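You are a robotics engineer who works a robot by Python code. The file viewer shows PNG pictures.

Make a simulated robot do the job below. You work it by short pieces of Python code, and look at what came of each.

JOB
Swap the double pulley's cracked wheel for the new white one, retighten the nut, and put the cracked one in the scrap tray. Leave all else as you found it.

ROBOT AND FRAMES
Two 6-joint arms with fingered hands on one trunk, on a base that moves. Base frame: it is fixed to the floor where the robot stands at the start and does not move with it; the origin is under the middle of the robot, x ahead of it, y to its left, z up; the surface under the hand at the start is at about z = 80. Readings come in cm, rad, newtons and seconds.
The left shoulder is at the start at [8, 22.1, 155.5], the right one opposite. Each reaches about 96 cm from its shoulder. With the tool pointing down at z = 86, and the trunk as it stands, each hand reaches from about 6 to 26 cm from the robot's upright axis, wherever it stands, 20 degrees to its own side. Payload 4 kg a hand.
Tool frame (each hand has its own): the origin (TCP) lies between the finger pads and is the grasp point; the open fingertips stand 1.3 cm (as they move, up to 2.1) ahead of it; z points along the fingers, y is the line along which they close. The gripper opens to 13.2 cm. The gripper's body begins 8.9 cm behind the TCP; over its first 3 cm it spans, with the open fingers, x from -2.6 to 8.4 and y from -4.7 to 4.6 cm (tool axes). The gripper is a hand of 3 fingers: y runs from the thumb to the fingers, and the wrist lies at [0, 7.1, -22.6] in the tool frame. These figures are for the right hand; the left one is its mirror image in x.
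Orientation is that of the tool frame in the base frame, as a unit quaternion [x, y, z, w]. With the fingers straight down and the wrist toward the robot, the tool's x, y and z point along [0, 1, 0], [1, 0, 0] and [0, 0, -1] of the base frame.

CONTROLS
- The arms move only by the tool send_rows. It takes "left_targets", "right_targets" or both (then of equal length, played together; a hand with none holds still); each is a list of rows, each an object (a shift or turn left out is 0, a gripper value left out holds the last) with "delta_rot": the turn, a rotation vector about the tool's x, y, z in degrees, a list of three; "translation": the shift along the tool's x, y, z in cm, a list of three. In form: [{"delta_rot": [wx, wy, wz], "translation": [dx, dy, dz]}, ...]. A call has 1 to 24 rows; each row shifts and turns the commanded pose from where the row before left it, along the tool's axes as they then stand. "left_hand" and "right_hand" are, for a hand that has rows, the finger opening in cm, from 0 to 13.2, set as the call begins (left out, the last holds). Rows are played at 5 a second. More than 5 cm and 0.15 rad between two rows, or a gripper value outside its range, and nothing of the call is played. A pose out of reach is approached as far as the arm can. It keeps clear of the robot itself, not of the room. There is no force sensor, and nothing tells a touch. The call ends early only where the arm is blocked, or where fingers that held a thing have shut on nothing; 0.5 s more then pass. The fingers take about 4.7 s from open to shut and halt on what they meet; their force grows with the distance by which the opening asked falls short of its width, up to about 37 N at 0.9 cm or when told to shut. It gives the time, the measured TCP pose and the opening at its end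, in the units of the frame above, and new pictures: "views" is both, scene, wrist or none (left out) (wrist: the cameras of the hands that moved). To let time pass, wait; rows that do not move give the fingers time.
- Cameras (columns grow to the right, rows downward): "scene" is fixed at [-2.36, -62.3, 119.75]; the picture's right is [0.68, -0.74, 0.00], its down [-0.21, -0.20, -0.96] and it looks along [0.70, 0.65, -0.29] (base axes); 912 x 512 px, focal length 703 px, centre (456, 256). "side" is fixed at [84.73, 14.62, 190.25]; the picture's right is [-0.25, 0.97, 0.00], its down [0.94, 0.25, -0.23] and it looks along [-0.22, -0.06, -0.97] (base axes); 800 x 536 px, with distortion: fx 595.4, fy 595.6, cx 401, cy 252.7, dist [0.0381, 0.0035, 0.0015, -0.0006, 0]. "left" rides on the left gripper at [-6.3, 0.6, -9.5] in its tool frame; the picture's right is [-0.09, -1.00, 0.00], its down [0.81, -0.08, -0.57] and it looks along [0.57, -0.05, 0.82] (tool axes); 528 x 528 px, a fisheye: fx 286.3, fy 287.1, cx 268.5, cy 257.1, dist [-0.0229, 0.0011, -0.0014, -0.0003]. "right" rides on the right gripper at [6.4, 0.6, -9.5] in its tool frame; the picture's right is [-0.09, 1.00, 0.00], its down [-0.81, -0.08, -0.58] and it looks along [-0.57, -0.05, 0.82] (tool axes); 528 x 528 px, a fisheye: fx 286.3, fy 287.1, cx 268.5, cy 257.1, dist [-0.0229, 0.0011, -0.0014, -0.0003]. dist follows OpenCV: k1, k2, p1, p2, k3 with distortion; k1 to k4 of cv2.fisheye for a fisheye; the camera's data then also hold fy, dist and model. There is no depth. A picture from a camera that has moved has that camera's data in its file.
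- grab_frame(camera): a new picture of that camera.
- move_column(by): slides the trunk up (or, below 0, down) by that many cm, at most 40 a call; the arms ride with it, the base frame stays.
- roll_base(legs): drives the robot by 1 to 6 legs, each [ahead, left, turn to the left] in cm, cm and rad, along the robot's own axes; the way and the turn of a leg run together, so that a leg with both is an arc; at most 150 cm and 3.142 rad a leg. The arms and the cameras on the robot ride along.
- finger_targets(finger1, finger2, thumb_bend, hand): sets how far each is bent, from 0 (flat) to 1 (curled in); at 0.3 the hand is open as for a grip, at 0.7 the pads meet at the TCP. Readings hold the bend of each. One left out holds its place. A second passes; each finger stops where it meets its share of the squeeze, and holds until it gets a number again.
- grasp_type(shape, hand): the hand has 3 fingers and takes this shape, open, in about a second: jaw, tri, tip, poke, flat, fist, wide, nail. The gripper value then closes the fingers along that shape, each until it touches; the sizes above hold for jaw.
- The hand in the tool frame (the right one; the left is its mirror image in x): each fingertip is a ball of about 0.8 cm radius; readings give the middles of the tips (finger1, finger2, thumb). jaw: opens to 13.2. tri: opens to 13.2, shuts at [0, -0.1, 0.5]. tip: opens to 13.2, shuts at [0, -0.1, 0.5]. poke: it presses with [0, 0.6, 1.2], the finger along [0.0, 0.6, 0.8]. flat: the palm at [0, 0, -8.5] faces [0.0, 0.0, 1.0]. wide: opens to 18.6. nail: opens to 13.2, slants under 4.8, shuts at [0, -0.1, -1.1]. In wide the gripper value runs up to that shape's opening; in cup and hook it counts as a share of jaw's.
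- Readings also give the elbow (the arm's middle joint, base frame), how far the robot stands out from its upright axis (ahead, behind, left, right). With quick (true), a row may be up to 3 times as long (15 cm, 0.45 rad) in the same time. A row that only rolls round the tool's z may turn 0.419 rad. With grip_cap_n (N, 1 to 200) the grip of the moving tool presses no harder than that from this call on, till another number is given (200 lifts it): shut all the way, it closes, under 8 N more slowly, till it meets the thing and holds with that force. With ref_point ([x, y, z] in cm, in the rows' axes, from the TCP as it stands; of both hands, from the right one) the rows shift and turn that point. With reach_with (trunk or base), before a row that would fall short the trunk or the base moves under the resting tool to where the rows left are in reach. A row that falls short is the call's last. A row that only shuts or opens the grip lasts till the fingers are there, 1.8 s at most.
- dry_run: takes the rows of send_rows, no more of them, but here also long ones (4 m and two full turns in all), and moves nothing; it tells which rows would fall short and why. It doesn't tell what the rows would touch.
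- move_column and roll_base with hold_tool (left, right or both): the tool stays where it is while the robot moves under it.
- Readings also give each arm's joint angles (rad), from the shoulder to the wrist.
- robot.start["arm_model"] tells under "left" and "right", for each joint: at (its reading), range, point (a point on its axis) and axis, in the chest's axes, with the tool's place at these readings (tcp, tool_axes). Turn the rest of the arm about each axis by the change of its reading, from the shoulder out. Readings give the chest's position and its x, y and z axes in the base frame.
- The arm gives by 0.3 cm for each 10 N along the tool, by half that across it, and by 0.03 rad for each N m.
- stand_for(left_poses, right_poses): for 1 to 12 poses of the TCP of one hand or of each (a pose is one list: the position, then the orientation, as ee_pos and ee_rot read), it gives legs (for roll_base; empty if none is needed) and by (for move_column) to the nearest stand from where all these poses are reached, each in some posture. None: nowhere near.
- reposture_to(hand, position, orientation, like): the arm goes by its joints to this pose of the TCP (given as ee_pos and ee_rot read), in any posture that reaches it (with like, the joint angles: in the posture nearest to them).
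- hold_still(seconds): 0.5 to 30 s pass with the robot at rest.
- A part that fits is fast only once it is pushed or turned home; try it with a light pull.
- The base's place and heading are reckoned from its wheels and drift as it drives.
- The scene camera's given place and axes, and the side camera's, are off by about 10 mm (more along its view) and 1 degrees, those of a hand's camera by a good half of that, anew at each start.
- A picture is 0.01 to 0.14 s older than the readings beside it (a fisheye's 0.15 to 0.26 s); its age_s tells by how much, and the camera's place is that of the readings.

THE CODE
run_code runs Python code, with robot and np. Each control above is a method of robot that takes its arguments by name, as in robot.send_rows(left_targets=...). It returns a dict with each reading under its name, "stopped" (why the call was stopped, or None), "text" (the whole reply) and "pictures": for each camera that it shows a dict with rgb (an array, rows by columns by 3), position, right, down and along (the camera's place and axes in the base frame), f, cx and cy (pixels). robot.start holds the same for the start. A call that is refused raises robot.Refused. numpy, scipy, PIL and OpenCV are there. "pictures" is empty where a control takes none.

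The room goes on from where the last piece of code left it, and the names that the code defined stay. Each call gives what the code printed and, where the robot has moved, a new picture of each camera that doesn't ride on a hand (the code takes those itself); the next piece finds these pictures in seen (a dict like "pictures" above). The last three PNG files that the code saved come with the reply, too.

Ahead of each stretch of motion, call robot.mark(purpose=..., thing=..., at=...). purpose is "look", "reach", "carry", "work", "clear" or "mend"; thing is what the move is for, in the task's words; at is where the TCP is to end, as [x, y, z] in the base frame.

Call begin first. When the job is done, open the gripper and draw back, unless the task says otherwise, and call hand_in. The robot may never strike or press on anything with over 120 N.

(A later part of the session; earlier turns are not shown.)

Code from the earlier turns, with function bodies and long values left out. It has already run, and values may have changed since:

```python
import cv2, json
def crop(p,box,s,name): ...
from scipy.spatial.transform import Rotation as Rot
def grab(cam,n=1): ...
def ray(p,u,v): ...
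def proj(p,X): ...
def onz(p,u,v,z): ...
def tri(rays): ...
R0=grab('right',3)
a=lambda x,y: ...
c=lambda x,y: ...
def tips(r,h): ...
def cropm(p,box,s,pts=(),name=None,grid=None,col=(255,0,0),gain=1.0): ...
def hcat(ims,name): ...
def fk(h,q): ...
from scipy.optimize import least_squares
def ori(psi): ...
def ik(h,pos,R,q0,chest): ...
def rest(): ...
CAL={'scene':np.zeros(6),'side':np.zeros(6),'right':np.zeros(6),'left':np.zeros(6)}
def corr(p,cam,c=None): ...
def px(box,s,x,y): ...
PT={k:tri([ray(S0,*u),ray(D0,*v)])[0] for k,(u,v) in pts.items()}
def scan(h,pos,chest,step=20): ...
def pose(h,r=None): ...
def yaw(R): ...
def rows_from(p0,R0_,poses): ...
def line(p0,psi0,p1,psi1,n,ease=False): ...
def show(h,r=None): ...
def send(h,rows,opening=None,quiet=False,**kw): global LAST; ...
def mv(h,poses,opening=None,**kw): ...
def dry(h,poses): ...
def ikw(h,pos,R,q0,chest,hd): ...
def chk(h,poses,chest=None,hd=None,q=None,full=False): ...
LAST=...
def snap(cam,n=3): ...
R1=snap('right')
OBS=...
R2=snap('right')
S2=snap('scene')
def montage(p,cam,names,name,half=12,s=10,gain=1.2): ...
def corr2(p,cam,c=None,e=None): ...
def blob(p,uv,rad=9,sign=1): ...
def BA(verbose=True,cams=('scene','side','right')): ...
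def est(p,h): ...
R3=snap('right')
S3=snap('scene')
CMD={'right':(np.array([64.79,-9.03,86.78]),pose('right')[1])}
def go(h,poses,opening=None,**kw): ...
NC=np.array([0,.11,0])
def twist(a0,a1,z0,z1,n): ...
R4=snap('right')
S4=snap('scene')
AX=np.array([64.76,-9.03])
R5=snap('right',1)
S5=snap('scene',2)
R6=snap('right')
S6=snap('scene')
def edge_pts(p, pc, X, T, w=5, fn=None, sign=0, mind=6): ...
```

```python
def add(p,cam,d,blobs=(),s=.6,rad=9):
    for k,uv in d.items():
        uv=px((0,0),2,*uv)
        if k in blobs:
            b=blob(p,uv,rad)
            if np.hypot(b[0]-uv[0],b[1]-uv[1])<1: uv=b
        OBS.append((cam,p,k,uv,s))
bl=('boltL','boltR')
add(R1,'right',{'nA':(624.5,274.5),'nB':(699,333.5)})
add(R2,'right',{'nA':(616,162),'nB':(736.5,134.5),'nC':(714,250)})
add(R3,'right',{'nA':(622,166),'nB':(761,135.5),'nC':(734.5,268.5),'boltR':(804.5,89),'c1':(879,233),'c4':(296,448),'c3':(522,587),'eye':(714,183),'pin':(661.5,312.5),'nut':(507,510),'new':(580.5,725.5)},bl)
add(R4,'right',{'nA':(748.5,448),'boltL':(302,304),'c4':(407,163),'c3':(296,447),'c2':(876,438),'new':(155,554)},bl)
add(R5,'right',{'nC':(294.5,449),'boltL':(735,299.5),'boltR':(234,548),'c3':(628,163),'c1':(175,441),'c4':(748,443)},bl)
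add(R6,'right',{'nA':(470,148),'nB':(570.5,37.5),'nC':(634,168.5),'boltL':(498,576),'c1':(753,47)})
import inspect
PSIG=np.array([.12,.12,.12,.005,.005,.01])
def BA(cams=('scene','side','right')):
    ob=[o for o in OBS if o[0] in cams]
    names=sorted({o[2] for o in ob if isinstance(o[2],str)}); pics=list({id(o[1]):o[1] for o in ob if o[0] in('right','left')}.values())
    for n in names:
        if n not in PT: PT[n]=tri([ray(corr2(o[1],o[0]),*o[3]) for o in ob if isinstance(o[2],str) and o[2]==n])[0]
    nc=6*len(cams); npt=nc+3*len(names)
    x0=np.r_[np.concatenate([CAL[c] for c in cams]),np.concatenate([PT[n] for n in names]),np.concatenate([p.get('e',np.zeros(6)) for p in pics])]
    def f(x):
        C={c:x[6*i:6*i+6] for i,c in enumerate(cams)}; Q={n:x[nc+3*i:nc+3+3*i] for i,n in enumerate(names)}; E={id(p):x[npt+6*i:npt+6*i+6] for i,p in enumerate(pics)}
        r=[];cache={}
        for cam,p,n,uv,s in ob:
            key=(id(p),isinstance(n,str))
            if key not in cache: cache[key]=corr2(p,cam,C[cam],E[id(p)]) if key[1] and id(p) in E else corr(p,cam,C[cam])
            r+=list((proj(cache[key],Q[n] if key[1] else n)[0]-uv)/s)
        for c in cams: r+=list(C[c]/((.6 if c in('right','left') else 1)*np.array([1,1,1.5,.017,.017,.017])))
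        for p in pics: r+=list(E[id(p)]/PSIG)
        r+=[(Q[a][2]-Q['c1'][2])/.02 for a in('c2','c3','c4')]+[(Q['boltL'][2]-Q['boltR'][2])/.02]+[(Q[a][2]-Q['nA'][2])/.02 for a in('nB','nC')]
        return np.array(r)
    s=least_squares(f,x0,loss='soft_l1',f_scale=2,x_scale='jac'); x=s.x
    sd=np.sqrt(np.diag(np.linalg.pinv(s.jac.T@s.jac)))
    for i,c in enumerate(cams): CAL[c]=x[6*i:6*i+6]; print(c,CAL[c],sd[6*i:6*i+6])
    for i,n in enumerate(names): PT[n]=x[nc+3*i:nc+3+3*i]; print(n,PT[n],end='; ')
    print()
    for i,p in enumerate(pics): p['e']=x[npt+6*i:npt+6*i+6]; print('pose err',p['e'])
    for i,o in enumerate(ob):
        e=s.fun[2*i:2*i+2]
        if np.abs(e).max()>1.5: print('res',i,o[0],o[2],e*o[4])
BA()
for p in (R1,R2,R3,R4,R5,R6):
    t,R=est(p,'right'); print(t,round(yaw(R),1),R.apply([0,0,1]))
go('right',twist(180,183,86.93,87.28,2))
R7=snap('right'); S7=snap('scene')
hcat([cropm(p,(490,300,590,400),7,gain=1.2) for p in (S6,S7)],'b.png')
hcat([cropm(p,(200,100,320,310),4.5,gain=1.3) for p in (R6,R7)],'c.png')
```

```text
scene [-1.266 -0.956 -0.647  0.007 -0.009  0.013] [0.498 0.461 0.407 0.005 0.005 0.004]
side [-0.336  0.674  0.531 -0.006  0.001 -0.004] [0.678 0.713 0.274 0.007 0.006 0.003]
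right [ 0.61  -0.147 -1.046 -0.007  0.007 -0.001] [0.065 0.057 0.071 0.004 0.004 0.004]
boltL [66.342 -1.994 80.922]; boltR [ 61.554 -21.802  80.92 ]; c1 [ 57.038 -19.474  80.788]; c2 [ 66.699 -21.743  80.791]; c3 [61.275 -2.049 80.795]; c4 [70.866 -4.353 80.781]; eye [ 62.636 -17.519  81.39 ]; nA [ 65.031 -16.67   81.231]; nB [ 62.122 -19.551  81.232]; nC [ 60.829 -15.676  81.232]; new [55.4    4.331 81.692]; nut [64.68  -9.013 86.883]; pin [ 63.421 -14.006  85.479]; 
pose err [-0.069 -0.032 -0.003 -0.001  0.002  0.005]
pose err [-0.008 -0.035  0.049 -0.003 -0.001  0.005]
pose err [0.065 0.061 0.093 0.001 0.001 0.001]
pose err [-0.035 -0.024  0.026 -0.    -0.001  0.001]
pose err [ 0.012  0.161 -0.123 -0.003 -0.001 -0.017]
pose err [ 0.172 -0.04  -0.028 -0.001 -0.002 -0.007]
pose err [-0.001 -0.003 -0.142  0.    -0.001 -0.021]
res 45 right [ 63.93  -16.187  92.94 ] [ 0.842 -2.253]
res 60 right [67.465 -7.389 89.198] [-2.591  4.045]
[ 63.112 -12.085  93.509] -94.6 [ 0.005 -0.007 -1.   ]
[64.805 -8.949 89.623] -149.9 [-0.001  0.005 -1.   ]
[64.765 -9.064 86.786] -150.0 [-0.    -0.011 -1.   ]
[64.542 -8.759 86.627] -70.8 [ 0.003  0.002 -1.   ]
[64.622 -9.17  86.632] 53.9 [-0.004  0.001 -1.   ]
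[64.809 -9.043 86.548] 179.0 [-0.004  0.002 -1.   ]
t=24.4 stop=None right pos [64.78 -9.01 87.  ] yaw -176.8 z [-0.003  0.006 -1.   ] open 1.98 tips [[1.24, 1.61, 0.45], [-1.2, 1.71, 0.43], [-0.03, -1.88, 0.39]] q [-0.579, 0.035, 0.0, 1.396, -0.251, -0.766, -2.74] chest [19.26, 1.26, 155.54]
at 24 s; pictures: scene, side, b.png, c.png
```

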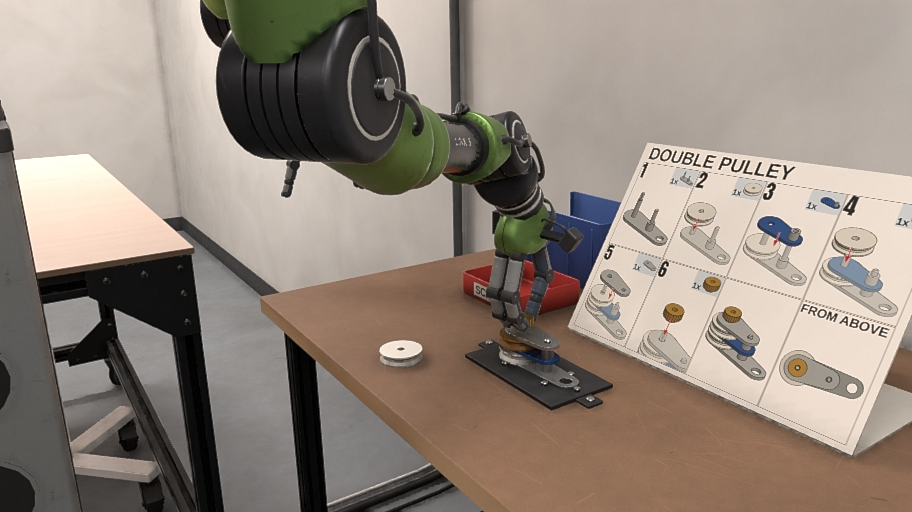

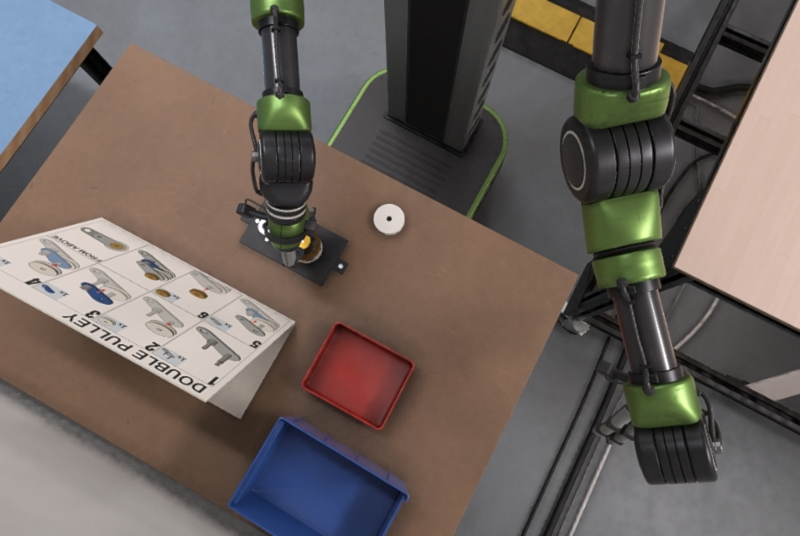

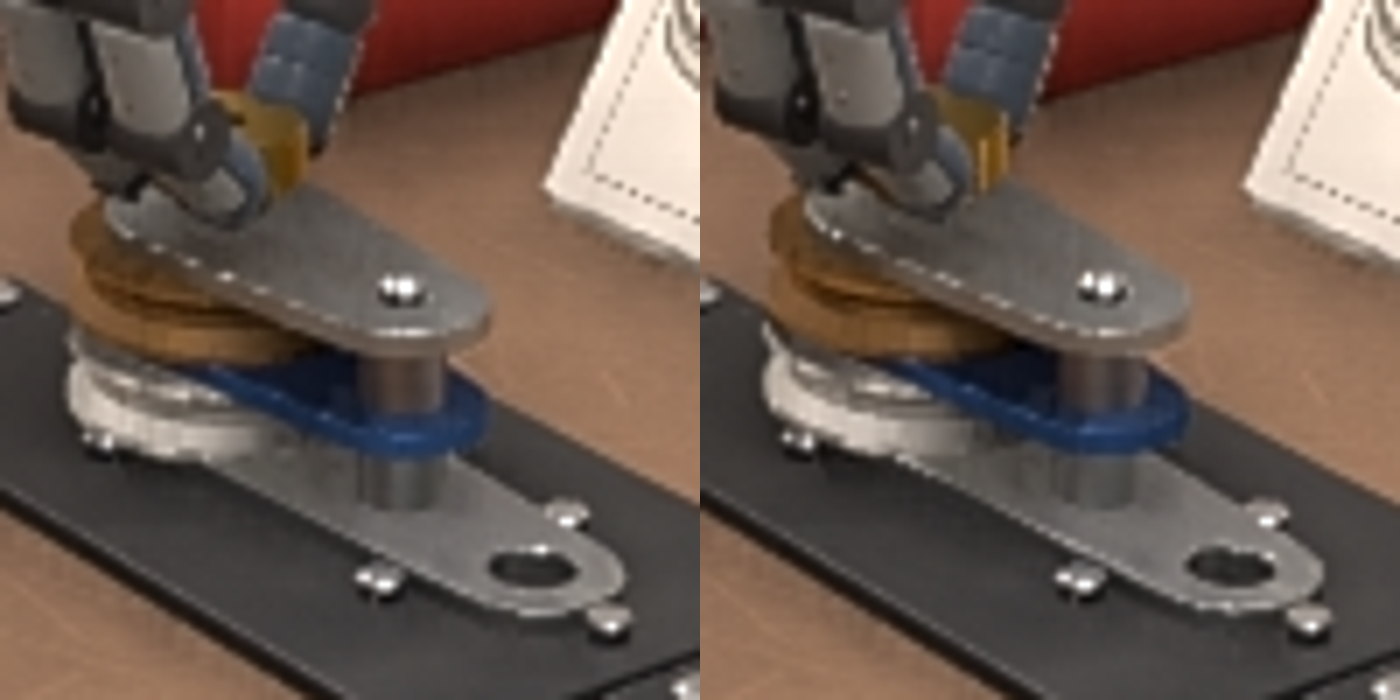

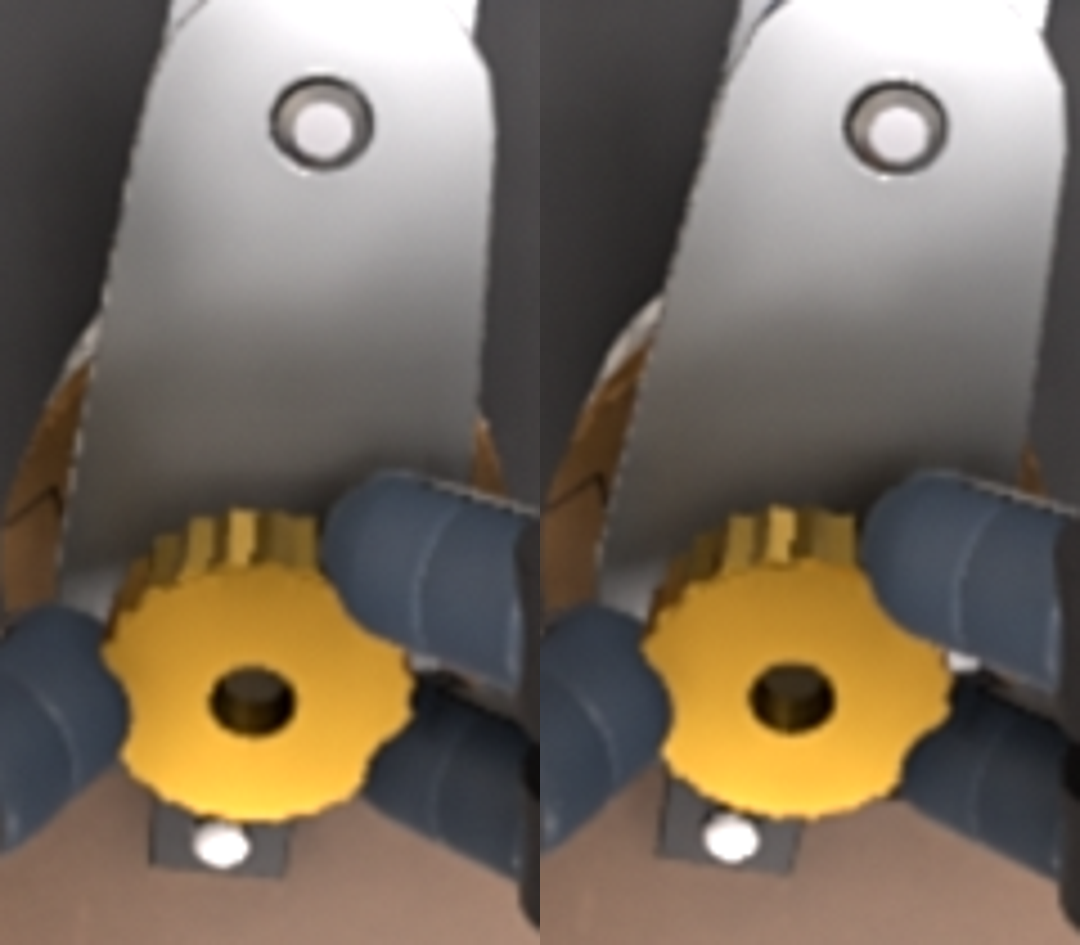

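```python
def roll(h,deg,n,opening=None,pre=0,**kw):
    # deg: anticlockwise from above
    w=np.ones(n); w[0]=w[-1]=.55; w*=deg/w.sum()
    r=send(h,[{}]*pre+[{'delta_rot':[0,0,float(-a)]} for a in w],opening,**kw)
    CMD[h]=(CMD[h][0],CMD[h][1]*Rot.from_euler('z',-deg,degrees=True)); return r
roll('right',-333,18,opening=4.0,pre=1)
R8=snap('right'); S8=snap('scene',5)
hcat([cropm(p,(495,300,565,380),10,gain=1.2) for p in (S2,S8)],'b.png')
cropm(R8,(0,0,528,528),2,proj(corr(R8,'right'),np.vstack([tips(LAST,'right'),list(PT.values())])),'a.png')
hcat([cropm(p,(210,200,300,295),7,gain=1.5) for p in (R3,R8)],'c.png')
```

```text
t=29.6 stop=None right pos [64.76 -9.12 87.02] yaw -149.7 z [ 0.001  0.009 -1.   ] open 4.06 tips [[1.2, 2.83, 0.48], [-1.18, 2.81, 0.51], [0.03, -2.96, 0.38]] q [-0.492, 0.033, 0.0, 1.396, 0.274, -0.761, 2.728] chest [19.24, 1.25, 155.54]
at 30 s; pictures: scene, side, b.png, a.png, c.png
```

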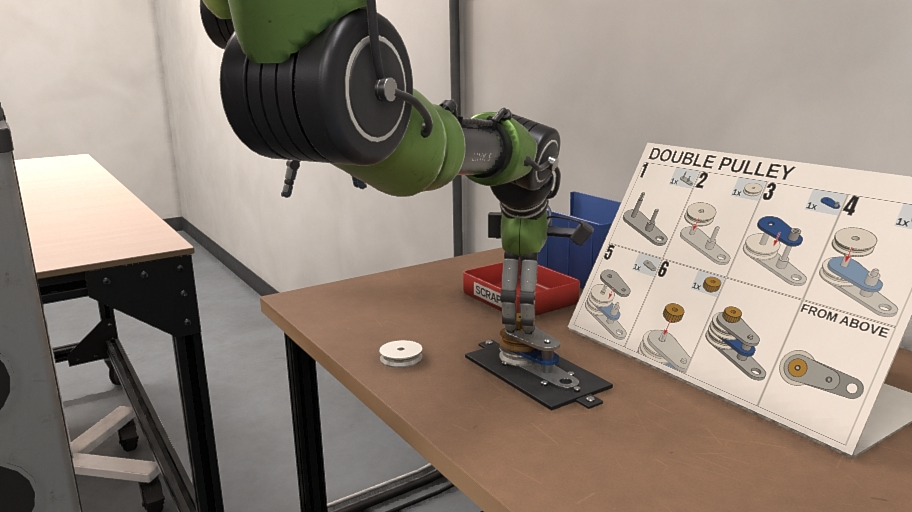

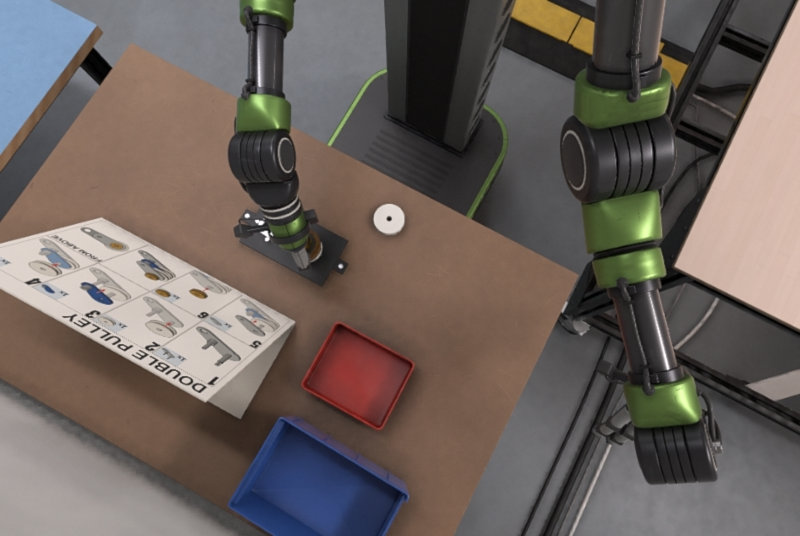

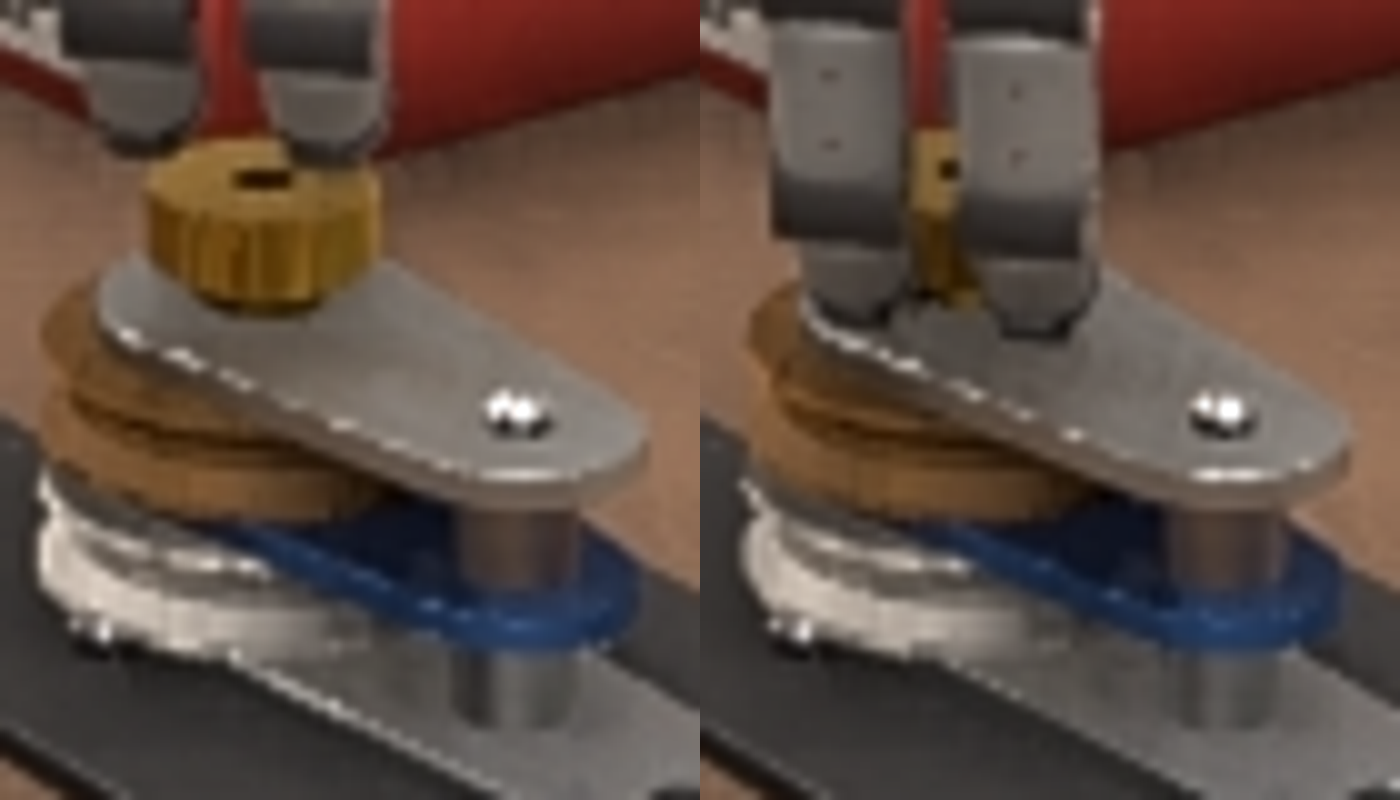

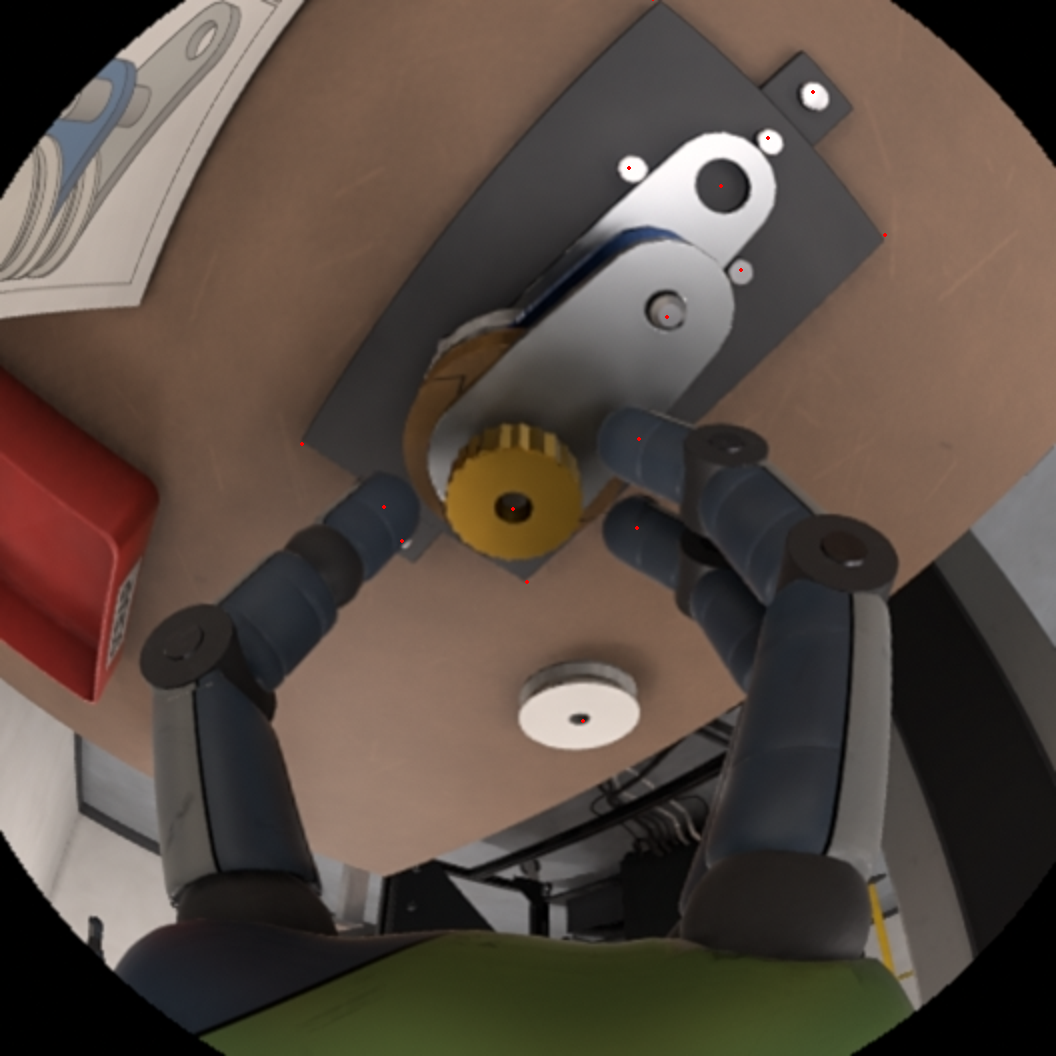

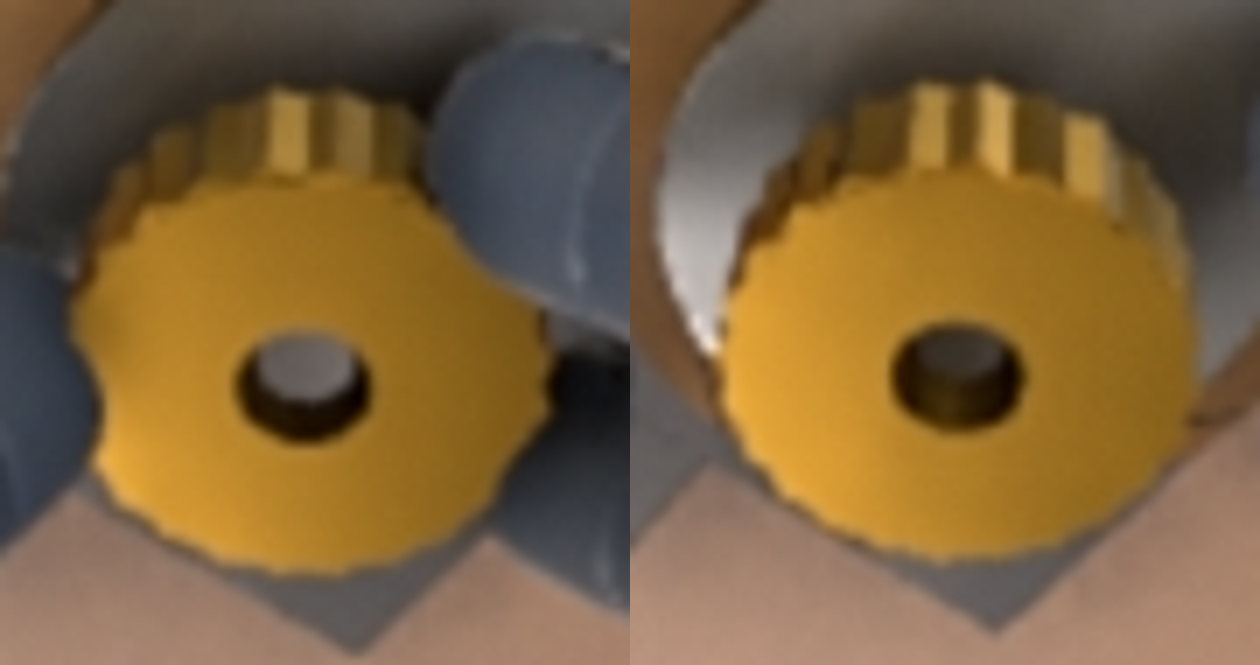

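```python
CMD['right']=(CMD['right'][0]-[0,0,.24],CMD['right'][1])
send('right',[{}],opening=0,grip_cap_n=12)
go('right',twist(-150,15,87.04,87.16,20))
R9=snap('right',2); S9=snap('scene',3)
if not LAST['stopped']: go('right',twist(15,182,87.16,87.38,20))
R10=snap('right'); S10=snap('scene')
hcat([cropm(p,(490,300,570,395),6,gain=1.2) for p in (S7,S9,S10)],'b.png')
hcat([cropm(p,(215,205,300,295),5.5,gain=1.8) for p in (R7,R9,R10)],'c.png')
```

```text
t=31.2 stop=None right pos [64.73 -9.12 86.98] yaw -149.6 z [ 0.001  0.009 -1.   ] open 2.1 tips [[1.21, 1.58, 0.55], [-1.25, 1.82, 0.48], [-0.02, -1.98, 0.29]] q [-0.492, 0.033, 0.0, 1.396, 0.274, -0.763, 2.726] chest [19.25, 1.26, 155.54]
t=35.7 stop=None right pos [64.52 -9.03 87.01] yaw 15.3 z [-0.003  0.01  -1.   ] open 2.09 tips [[1.21, 1.58, 0.55], [-1.22, 1.72, 0.51], [0.06, -1.86, 0.34]] q [-0.532, 0.48, 0.0, 0.777, 0.021, -1.951, 0.016] chest [19.27, 1.38, 155.55]
t=40.2 stop=None right pos [64.78 -9.1  87.32] yaw -177.6 z [ 0.003  0.006 -1.   ] open 2.07 tips [[1.21, 1.58, 0.55], [-1.22, 1.72, 0.51], [-0.07, -1.91, 0.42]] q [-0.581, 0.03, 0.0, 1.412, -0.262, -0.775, -2.721] chest [19.29, 1.22, 155.54]
at 40 s; pictures: scene, side, b.png, c.png
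```

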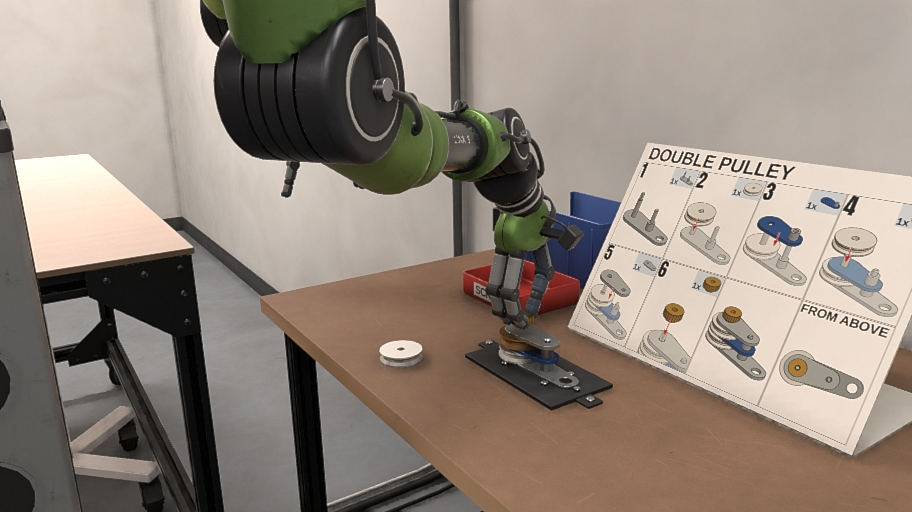

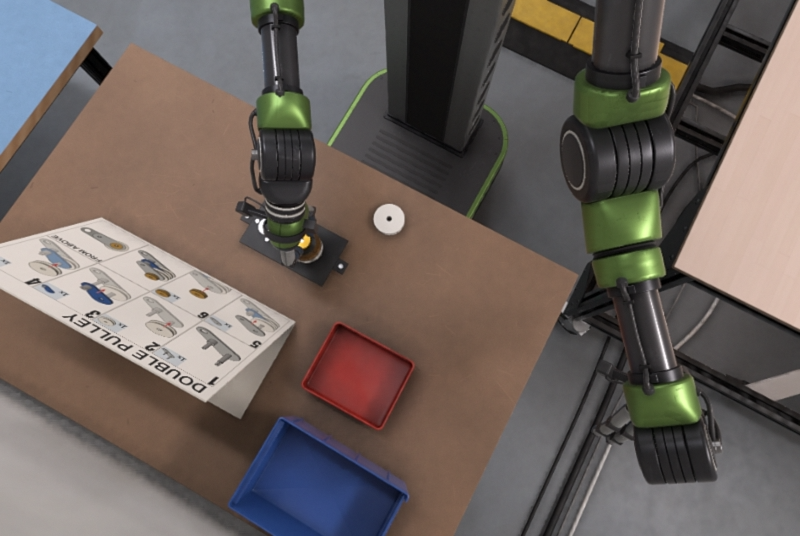

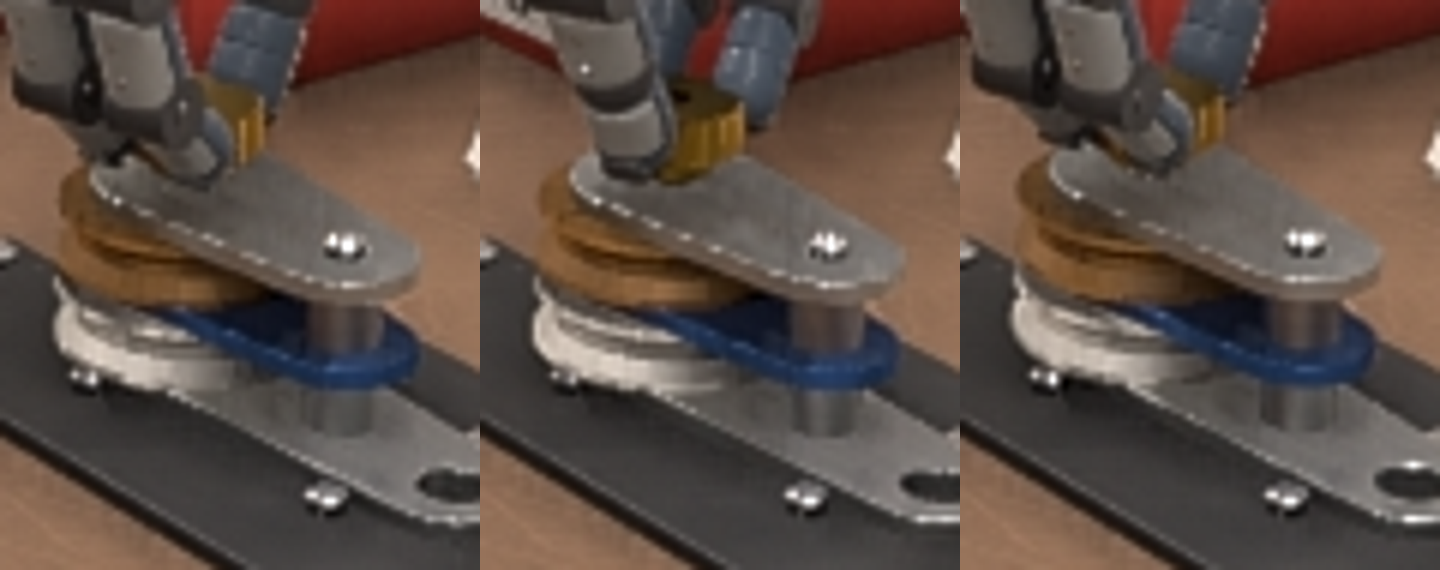

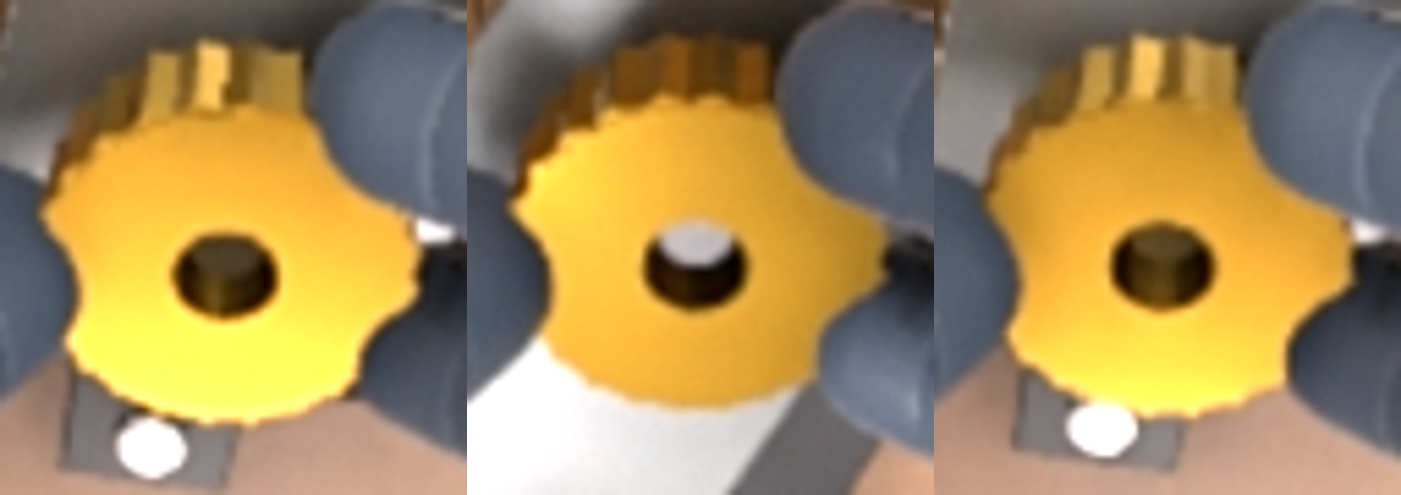

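```python
go('right',twist(182,183,87.38,87.08,2))
roll('right',-333,18,opening=4.0,pre=1)
R11=snap('right'); S11=snap('scene',5)
hcat([cropm(p,(490,300,590,400),7,gain=1.2) for p in (S8,S11)],'b.png')
hcat([cropm(p,(210,200,300,295),7,gain=1.8) for p in (R8,R11)],'c.png')
for S in (S2,S3,S8,S11):
    g=S['rgb'][309:320,517:519,1].mean(1); print(np.round(g))
```

```text
t=41.0 stop=None right pos [64.82 -9.03 87.18] yaw -176.8 z [-0.     0.006 -1.   ] open 2.07 tips [[1.21, 1.58, 0.55], [-1.22, 1.72, 0.51], [-0.07, -1.91, 0.42]] q [-0.579, 0.033, 0.0, 1.401, -0.25, -0.766, -2.74] chest [19.18, 1.23, 155.46]
t=46.2 stop=None right pos [64.86 -8.92 87.13] yaw -149.7 z [ 0.003  0.005 -1.   ] open 4.0 tips [[1.1, 2.86, 0.54], [-1.28, 2.74, 0.61], [-0.01, -2.87, 0.47]] q [-0.492, 0.033, 0.0, 1.401, 0.267, -0.77, 2.731] chest [19.16, 1.22, 155.47]
[26. 24. 24. 22. 34. 94. 92. 92. 74. 72. 86.]
[52. 54. 50. 48. 43. 65. 64. 65. 52. 52. 62.]
[31. 30. 29. 34. 78. 84. 85. 79. 78. 82. 81.]
[33. 32. 36. 73. 82. 84. 68. 66. 77. 75. 76.]
at 46 s; pictures: scene, side, b.png, c.png
```

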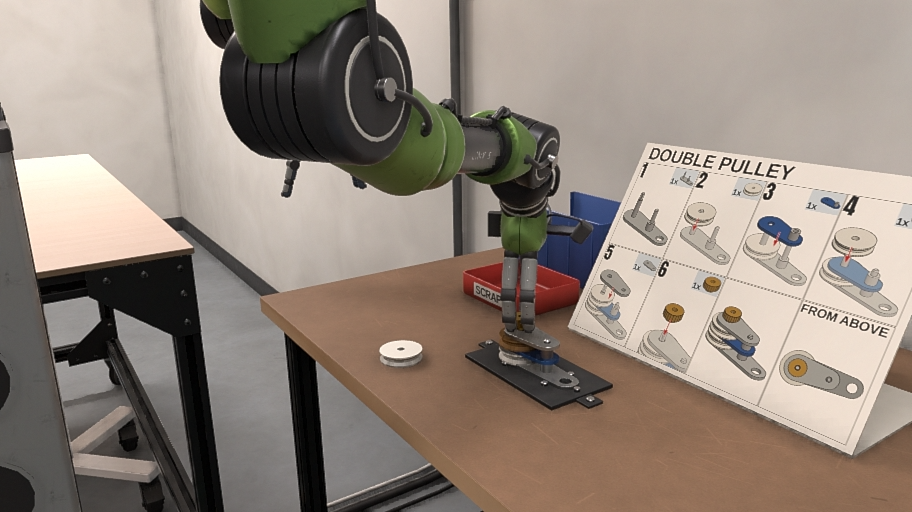

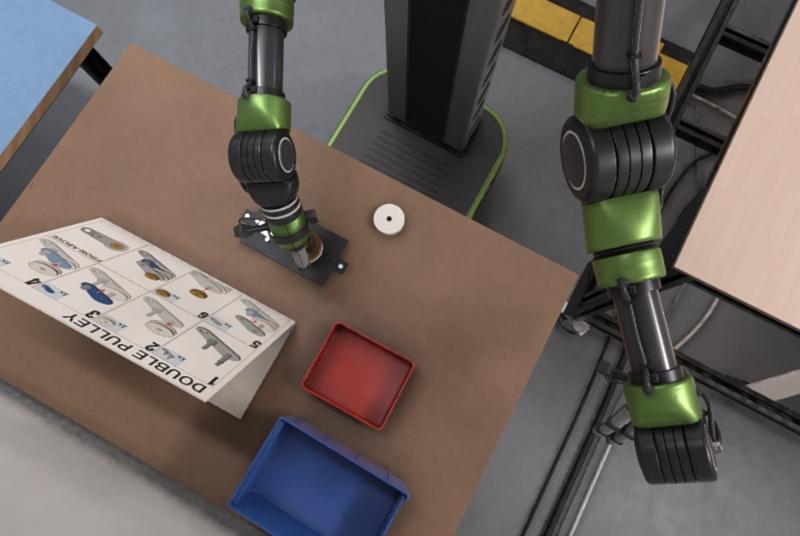

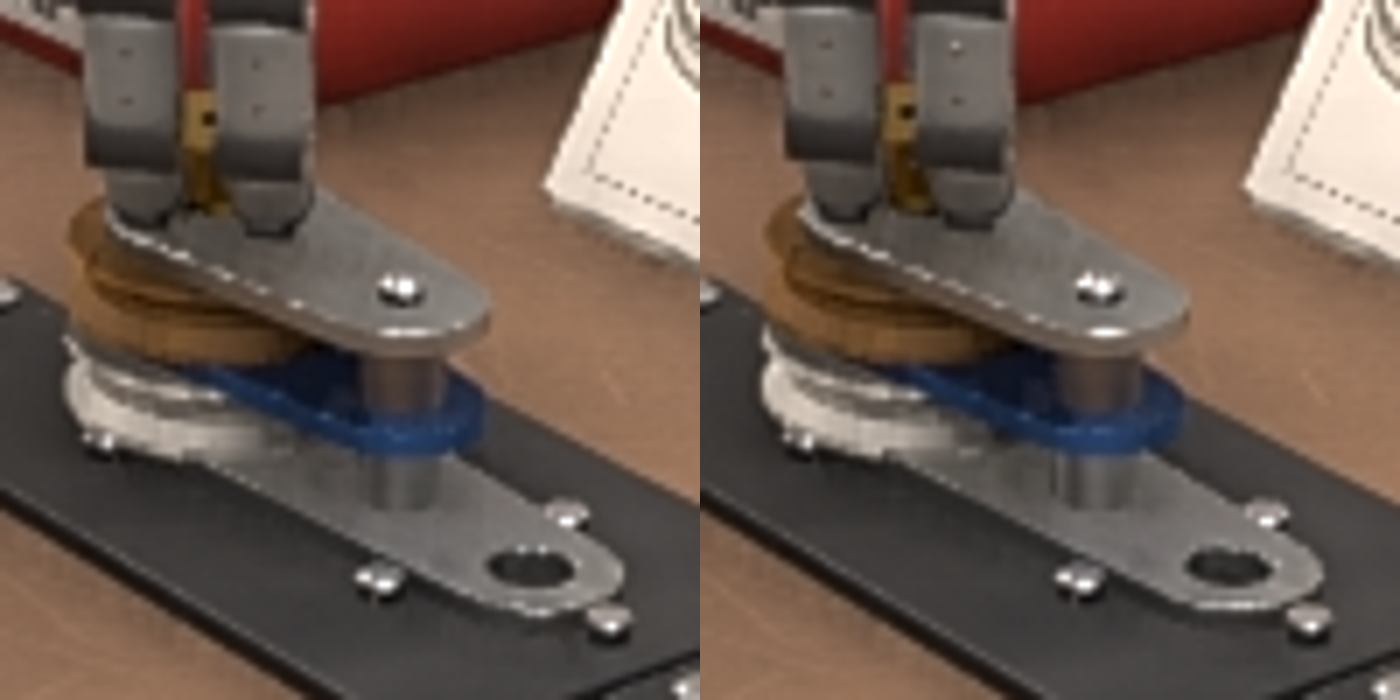

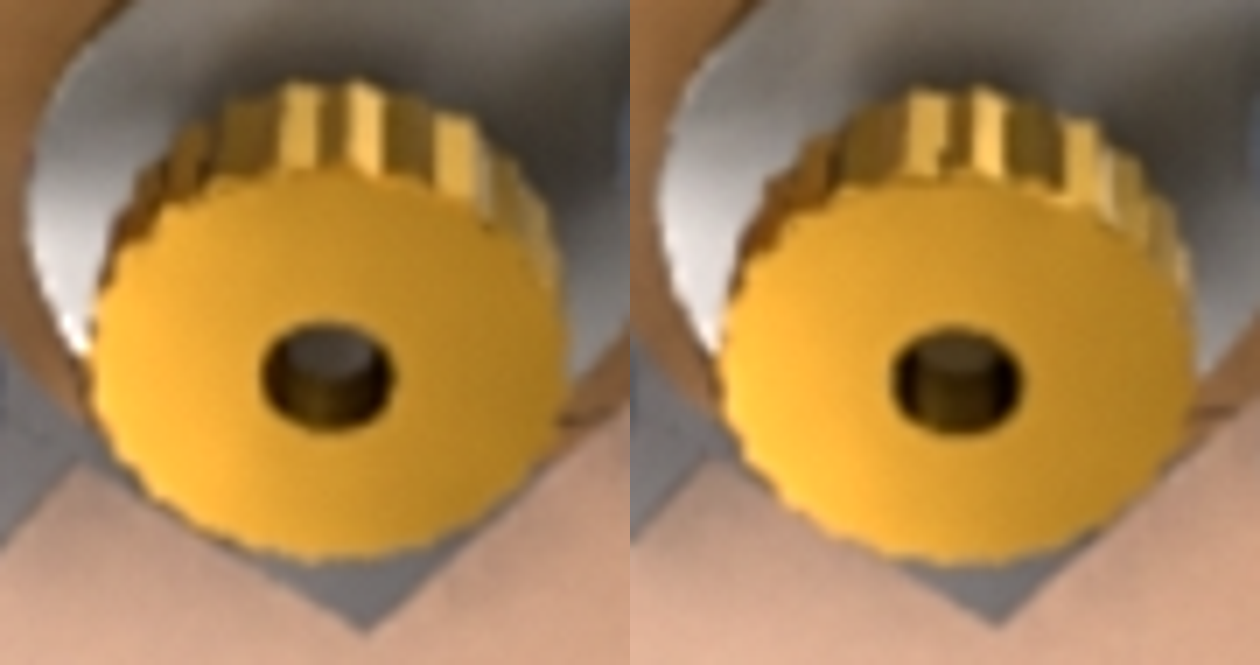

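```python
send('right',[{}],opening=0,grip_cap_n=12)
go('right',twist(-150,15,87.08,87.17,20))
R12=snap('right',2); S12=snap('scene',3)
if not LAST['stopped']: go('right',twist(15,165,87.17,87.25,18)+twist(165,181,87.25,87.45,2))
R13=snap('right'); S13=snap('scene')
hcat([cropm(p,(490,300,570,395),6,gain=1.2) for p in (S11,S12,S13)],'b.png')
hcat([cropm(p,(215,205,300,295),5.5,gain=1.8) for p in (R10,R12,R13)],'c.png')
```

```text
t=48.2 stop=None right pos [64.84 -8.96 87.08] yaw -149.6 z [ 0.002  0.003 -1.   ] open 2.02 tips [[1.1, 1.49, 0.42], [-1.22, 1.81, 0.51], [0.03, -1.97, 0.37]] q [-0.492, 0.035, 0.0, 1.4, 0.267, -0.771, 2.73] chest [19.18, 1.2, 155.46]
t=52.7 stop=None right pos [64.51 -9.16 87.11] yaw 15.2 z [ 0.     0.007 -1.   ] open 2.07 tips [[1.1, 1.49, 0.42], [-1.23, 1.68, 0.53], [-0.02, -2.01, 0.32]] q [-0.536, 0.476, 0.0, 0.782, 0.023, -1.951, 0.021] chest [19.29, 1.42, 155.57]
t=57.2 stop=None right pos [64.58 -9.06 87.25] yaw -178.7 z [-0.     0.006 -1.   ] open 2.01 tips [[1.1, 1.49, 0.42], [-1.27, 1.83, 0.5], [0.03, -2.1, 0.37]] q [-0.585, 0.031, 0.0, 1.408, -0.279, -0.78, -2.691] chest [19.26, 1.17, 155.46]
at 57 s; pictures: scene, side, b.png, c.png
```

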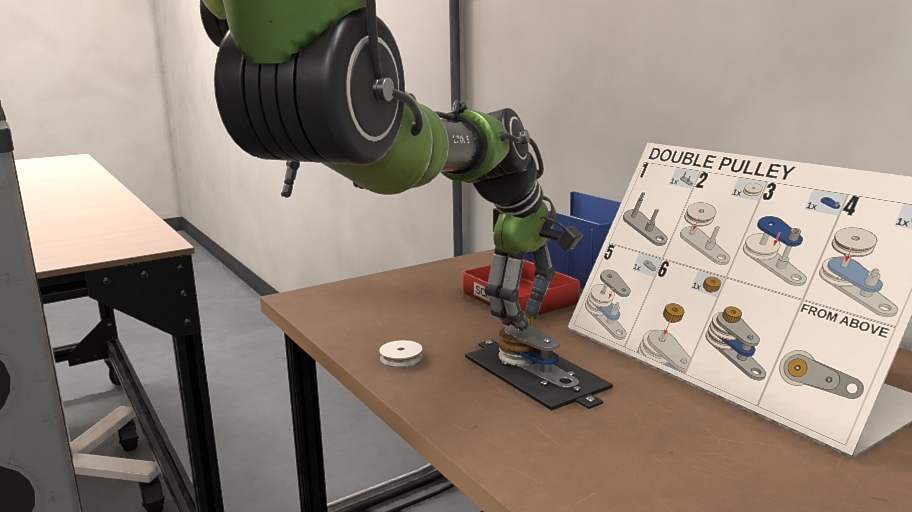

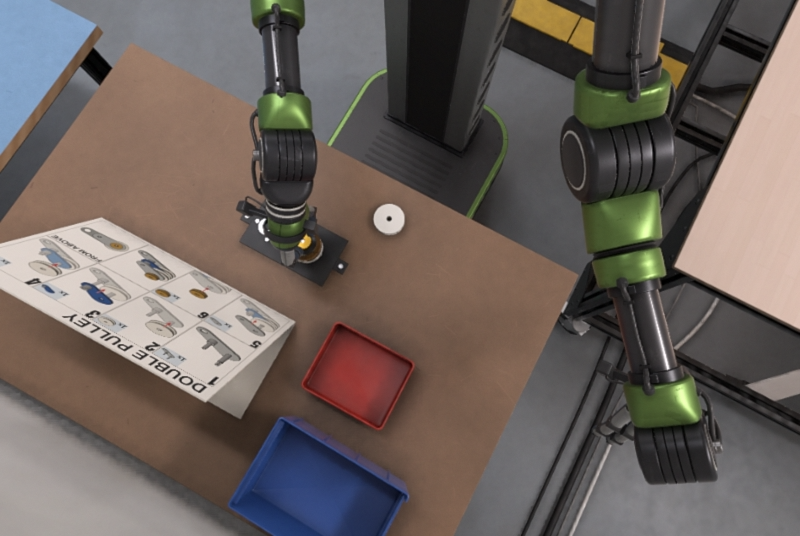

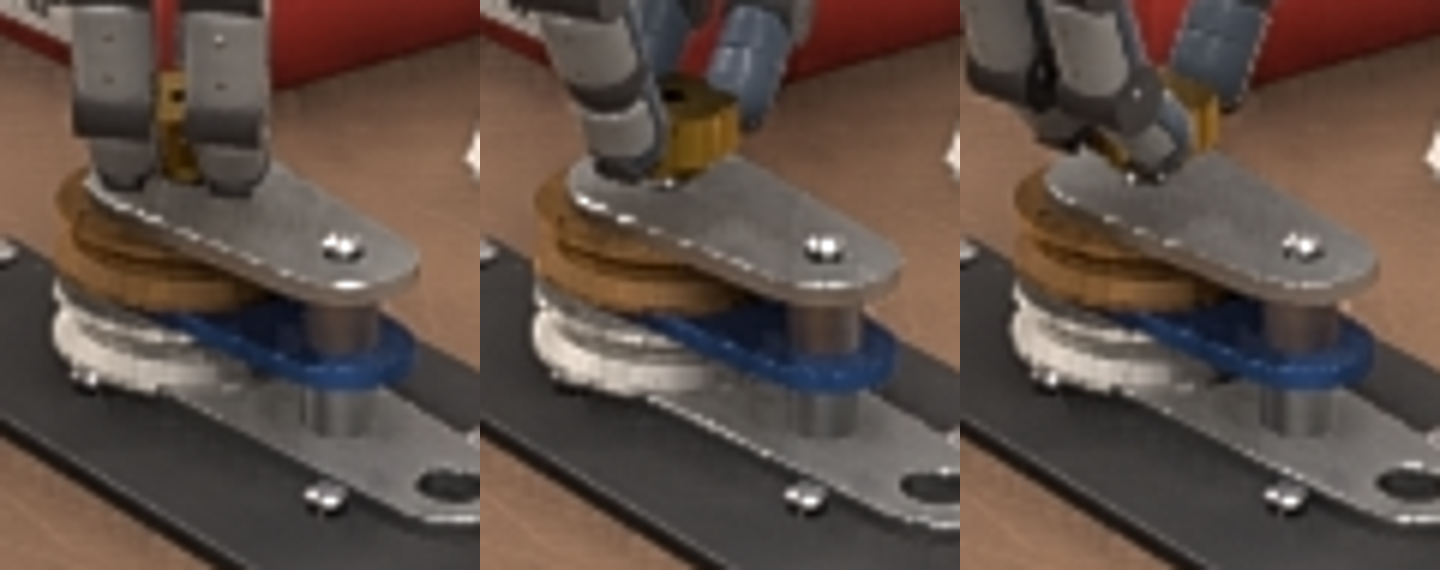

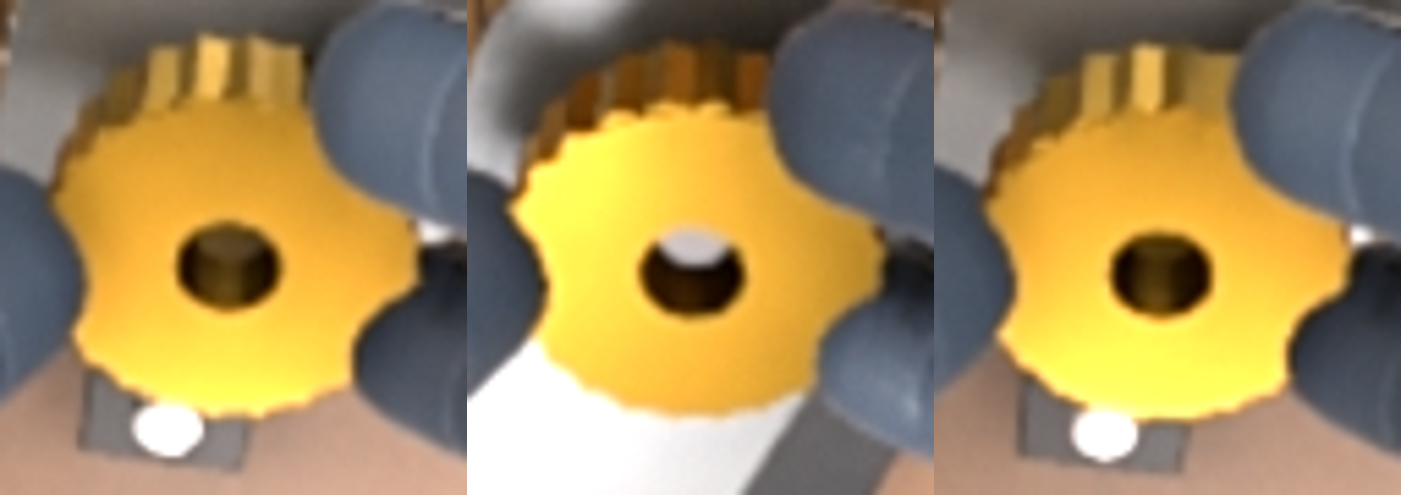

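```python
go('right',twist(181,184,87.45,87.7,2))
R14=snap('right'); S14=snap('scene')
hcat([cropm(p,(490,295,590,400),7,gain=1.2) for p in (S13,S14)],'b.png')
hcat([cropm(p,(215,205,300,295),7,gain=2) for p in (R13,R14)],'c.png')
```

```text
t=58.0 stop=None right pos [64.81 -9.11 87.6 ] yaw -175.9 z [ 0.001  0.001 -1.   ] open 2.02 tips [[1.1, 1.49, 0.42], [-1.27, 1.83, 0.5], [0.03, -2.1, 0.37]] q [-0.579, 0.028, 0.0, 1.417, -0.241, -0.773, -2.766] chest [19.27, 1.15, 155.46]
at 58 s; pictures: scene, side, b.png, c.png
```

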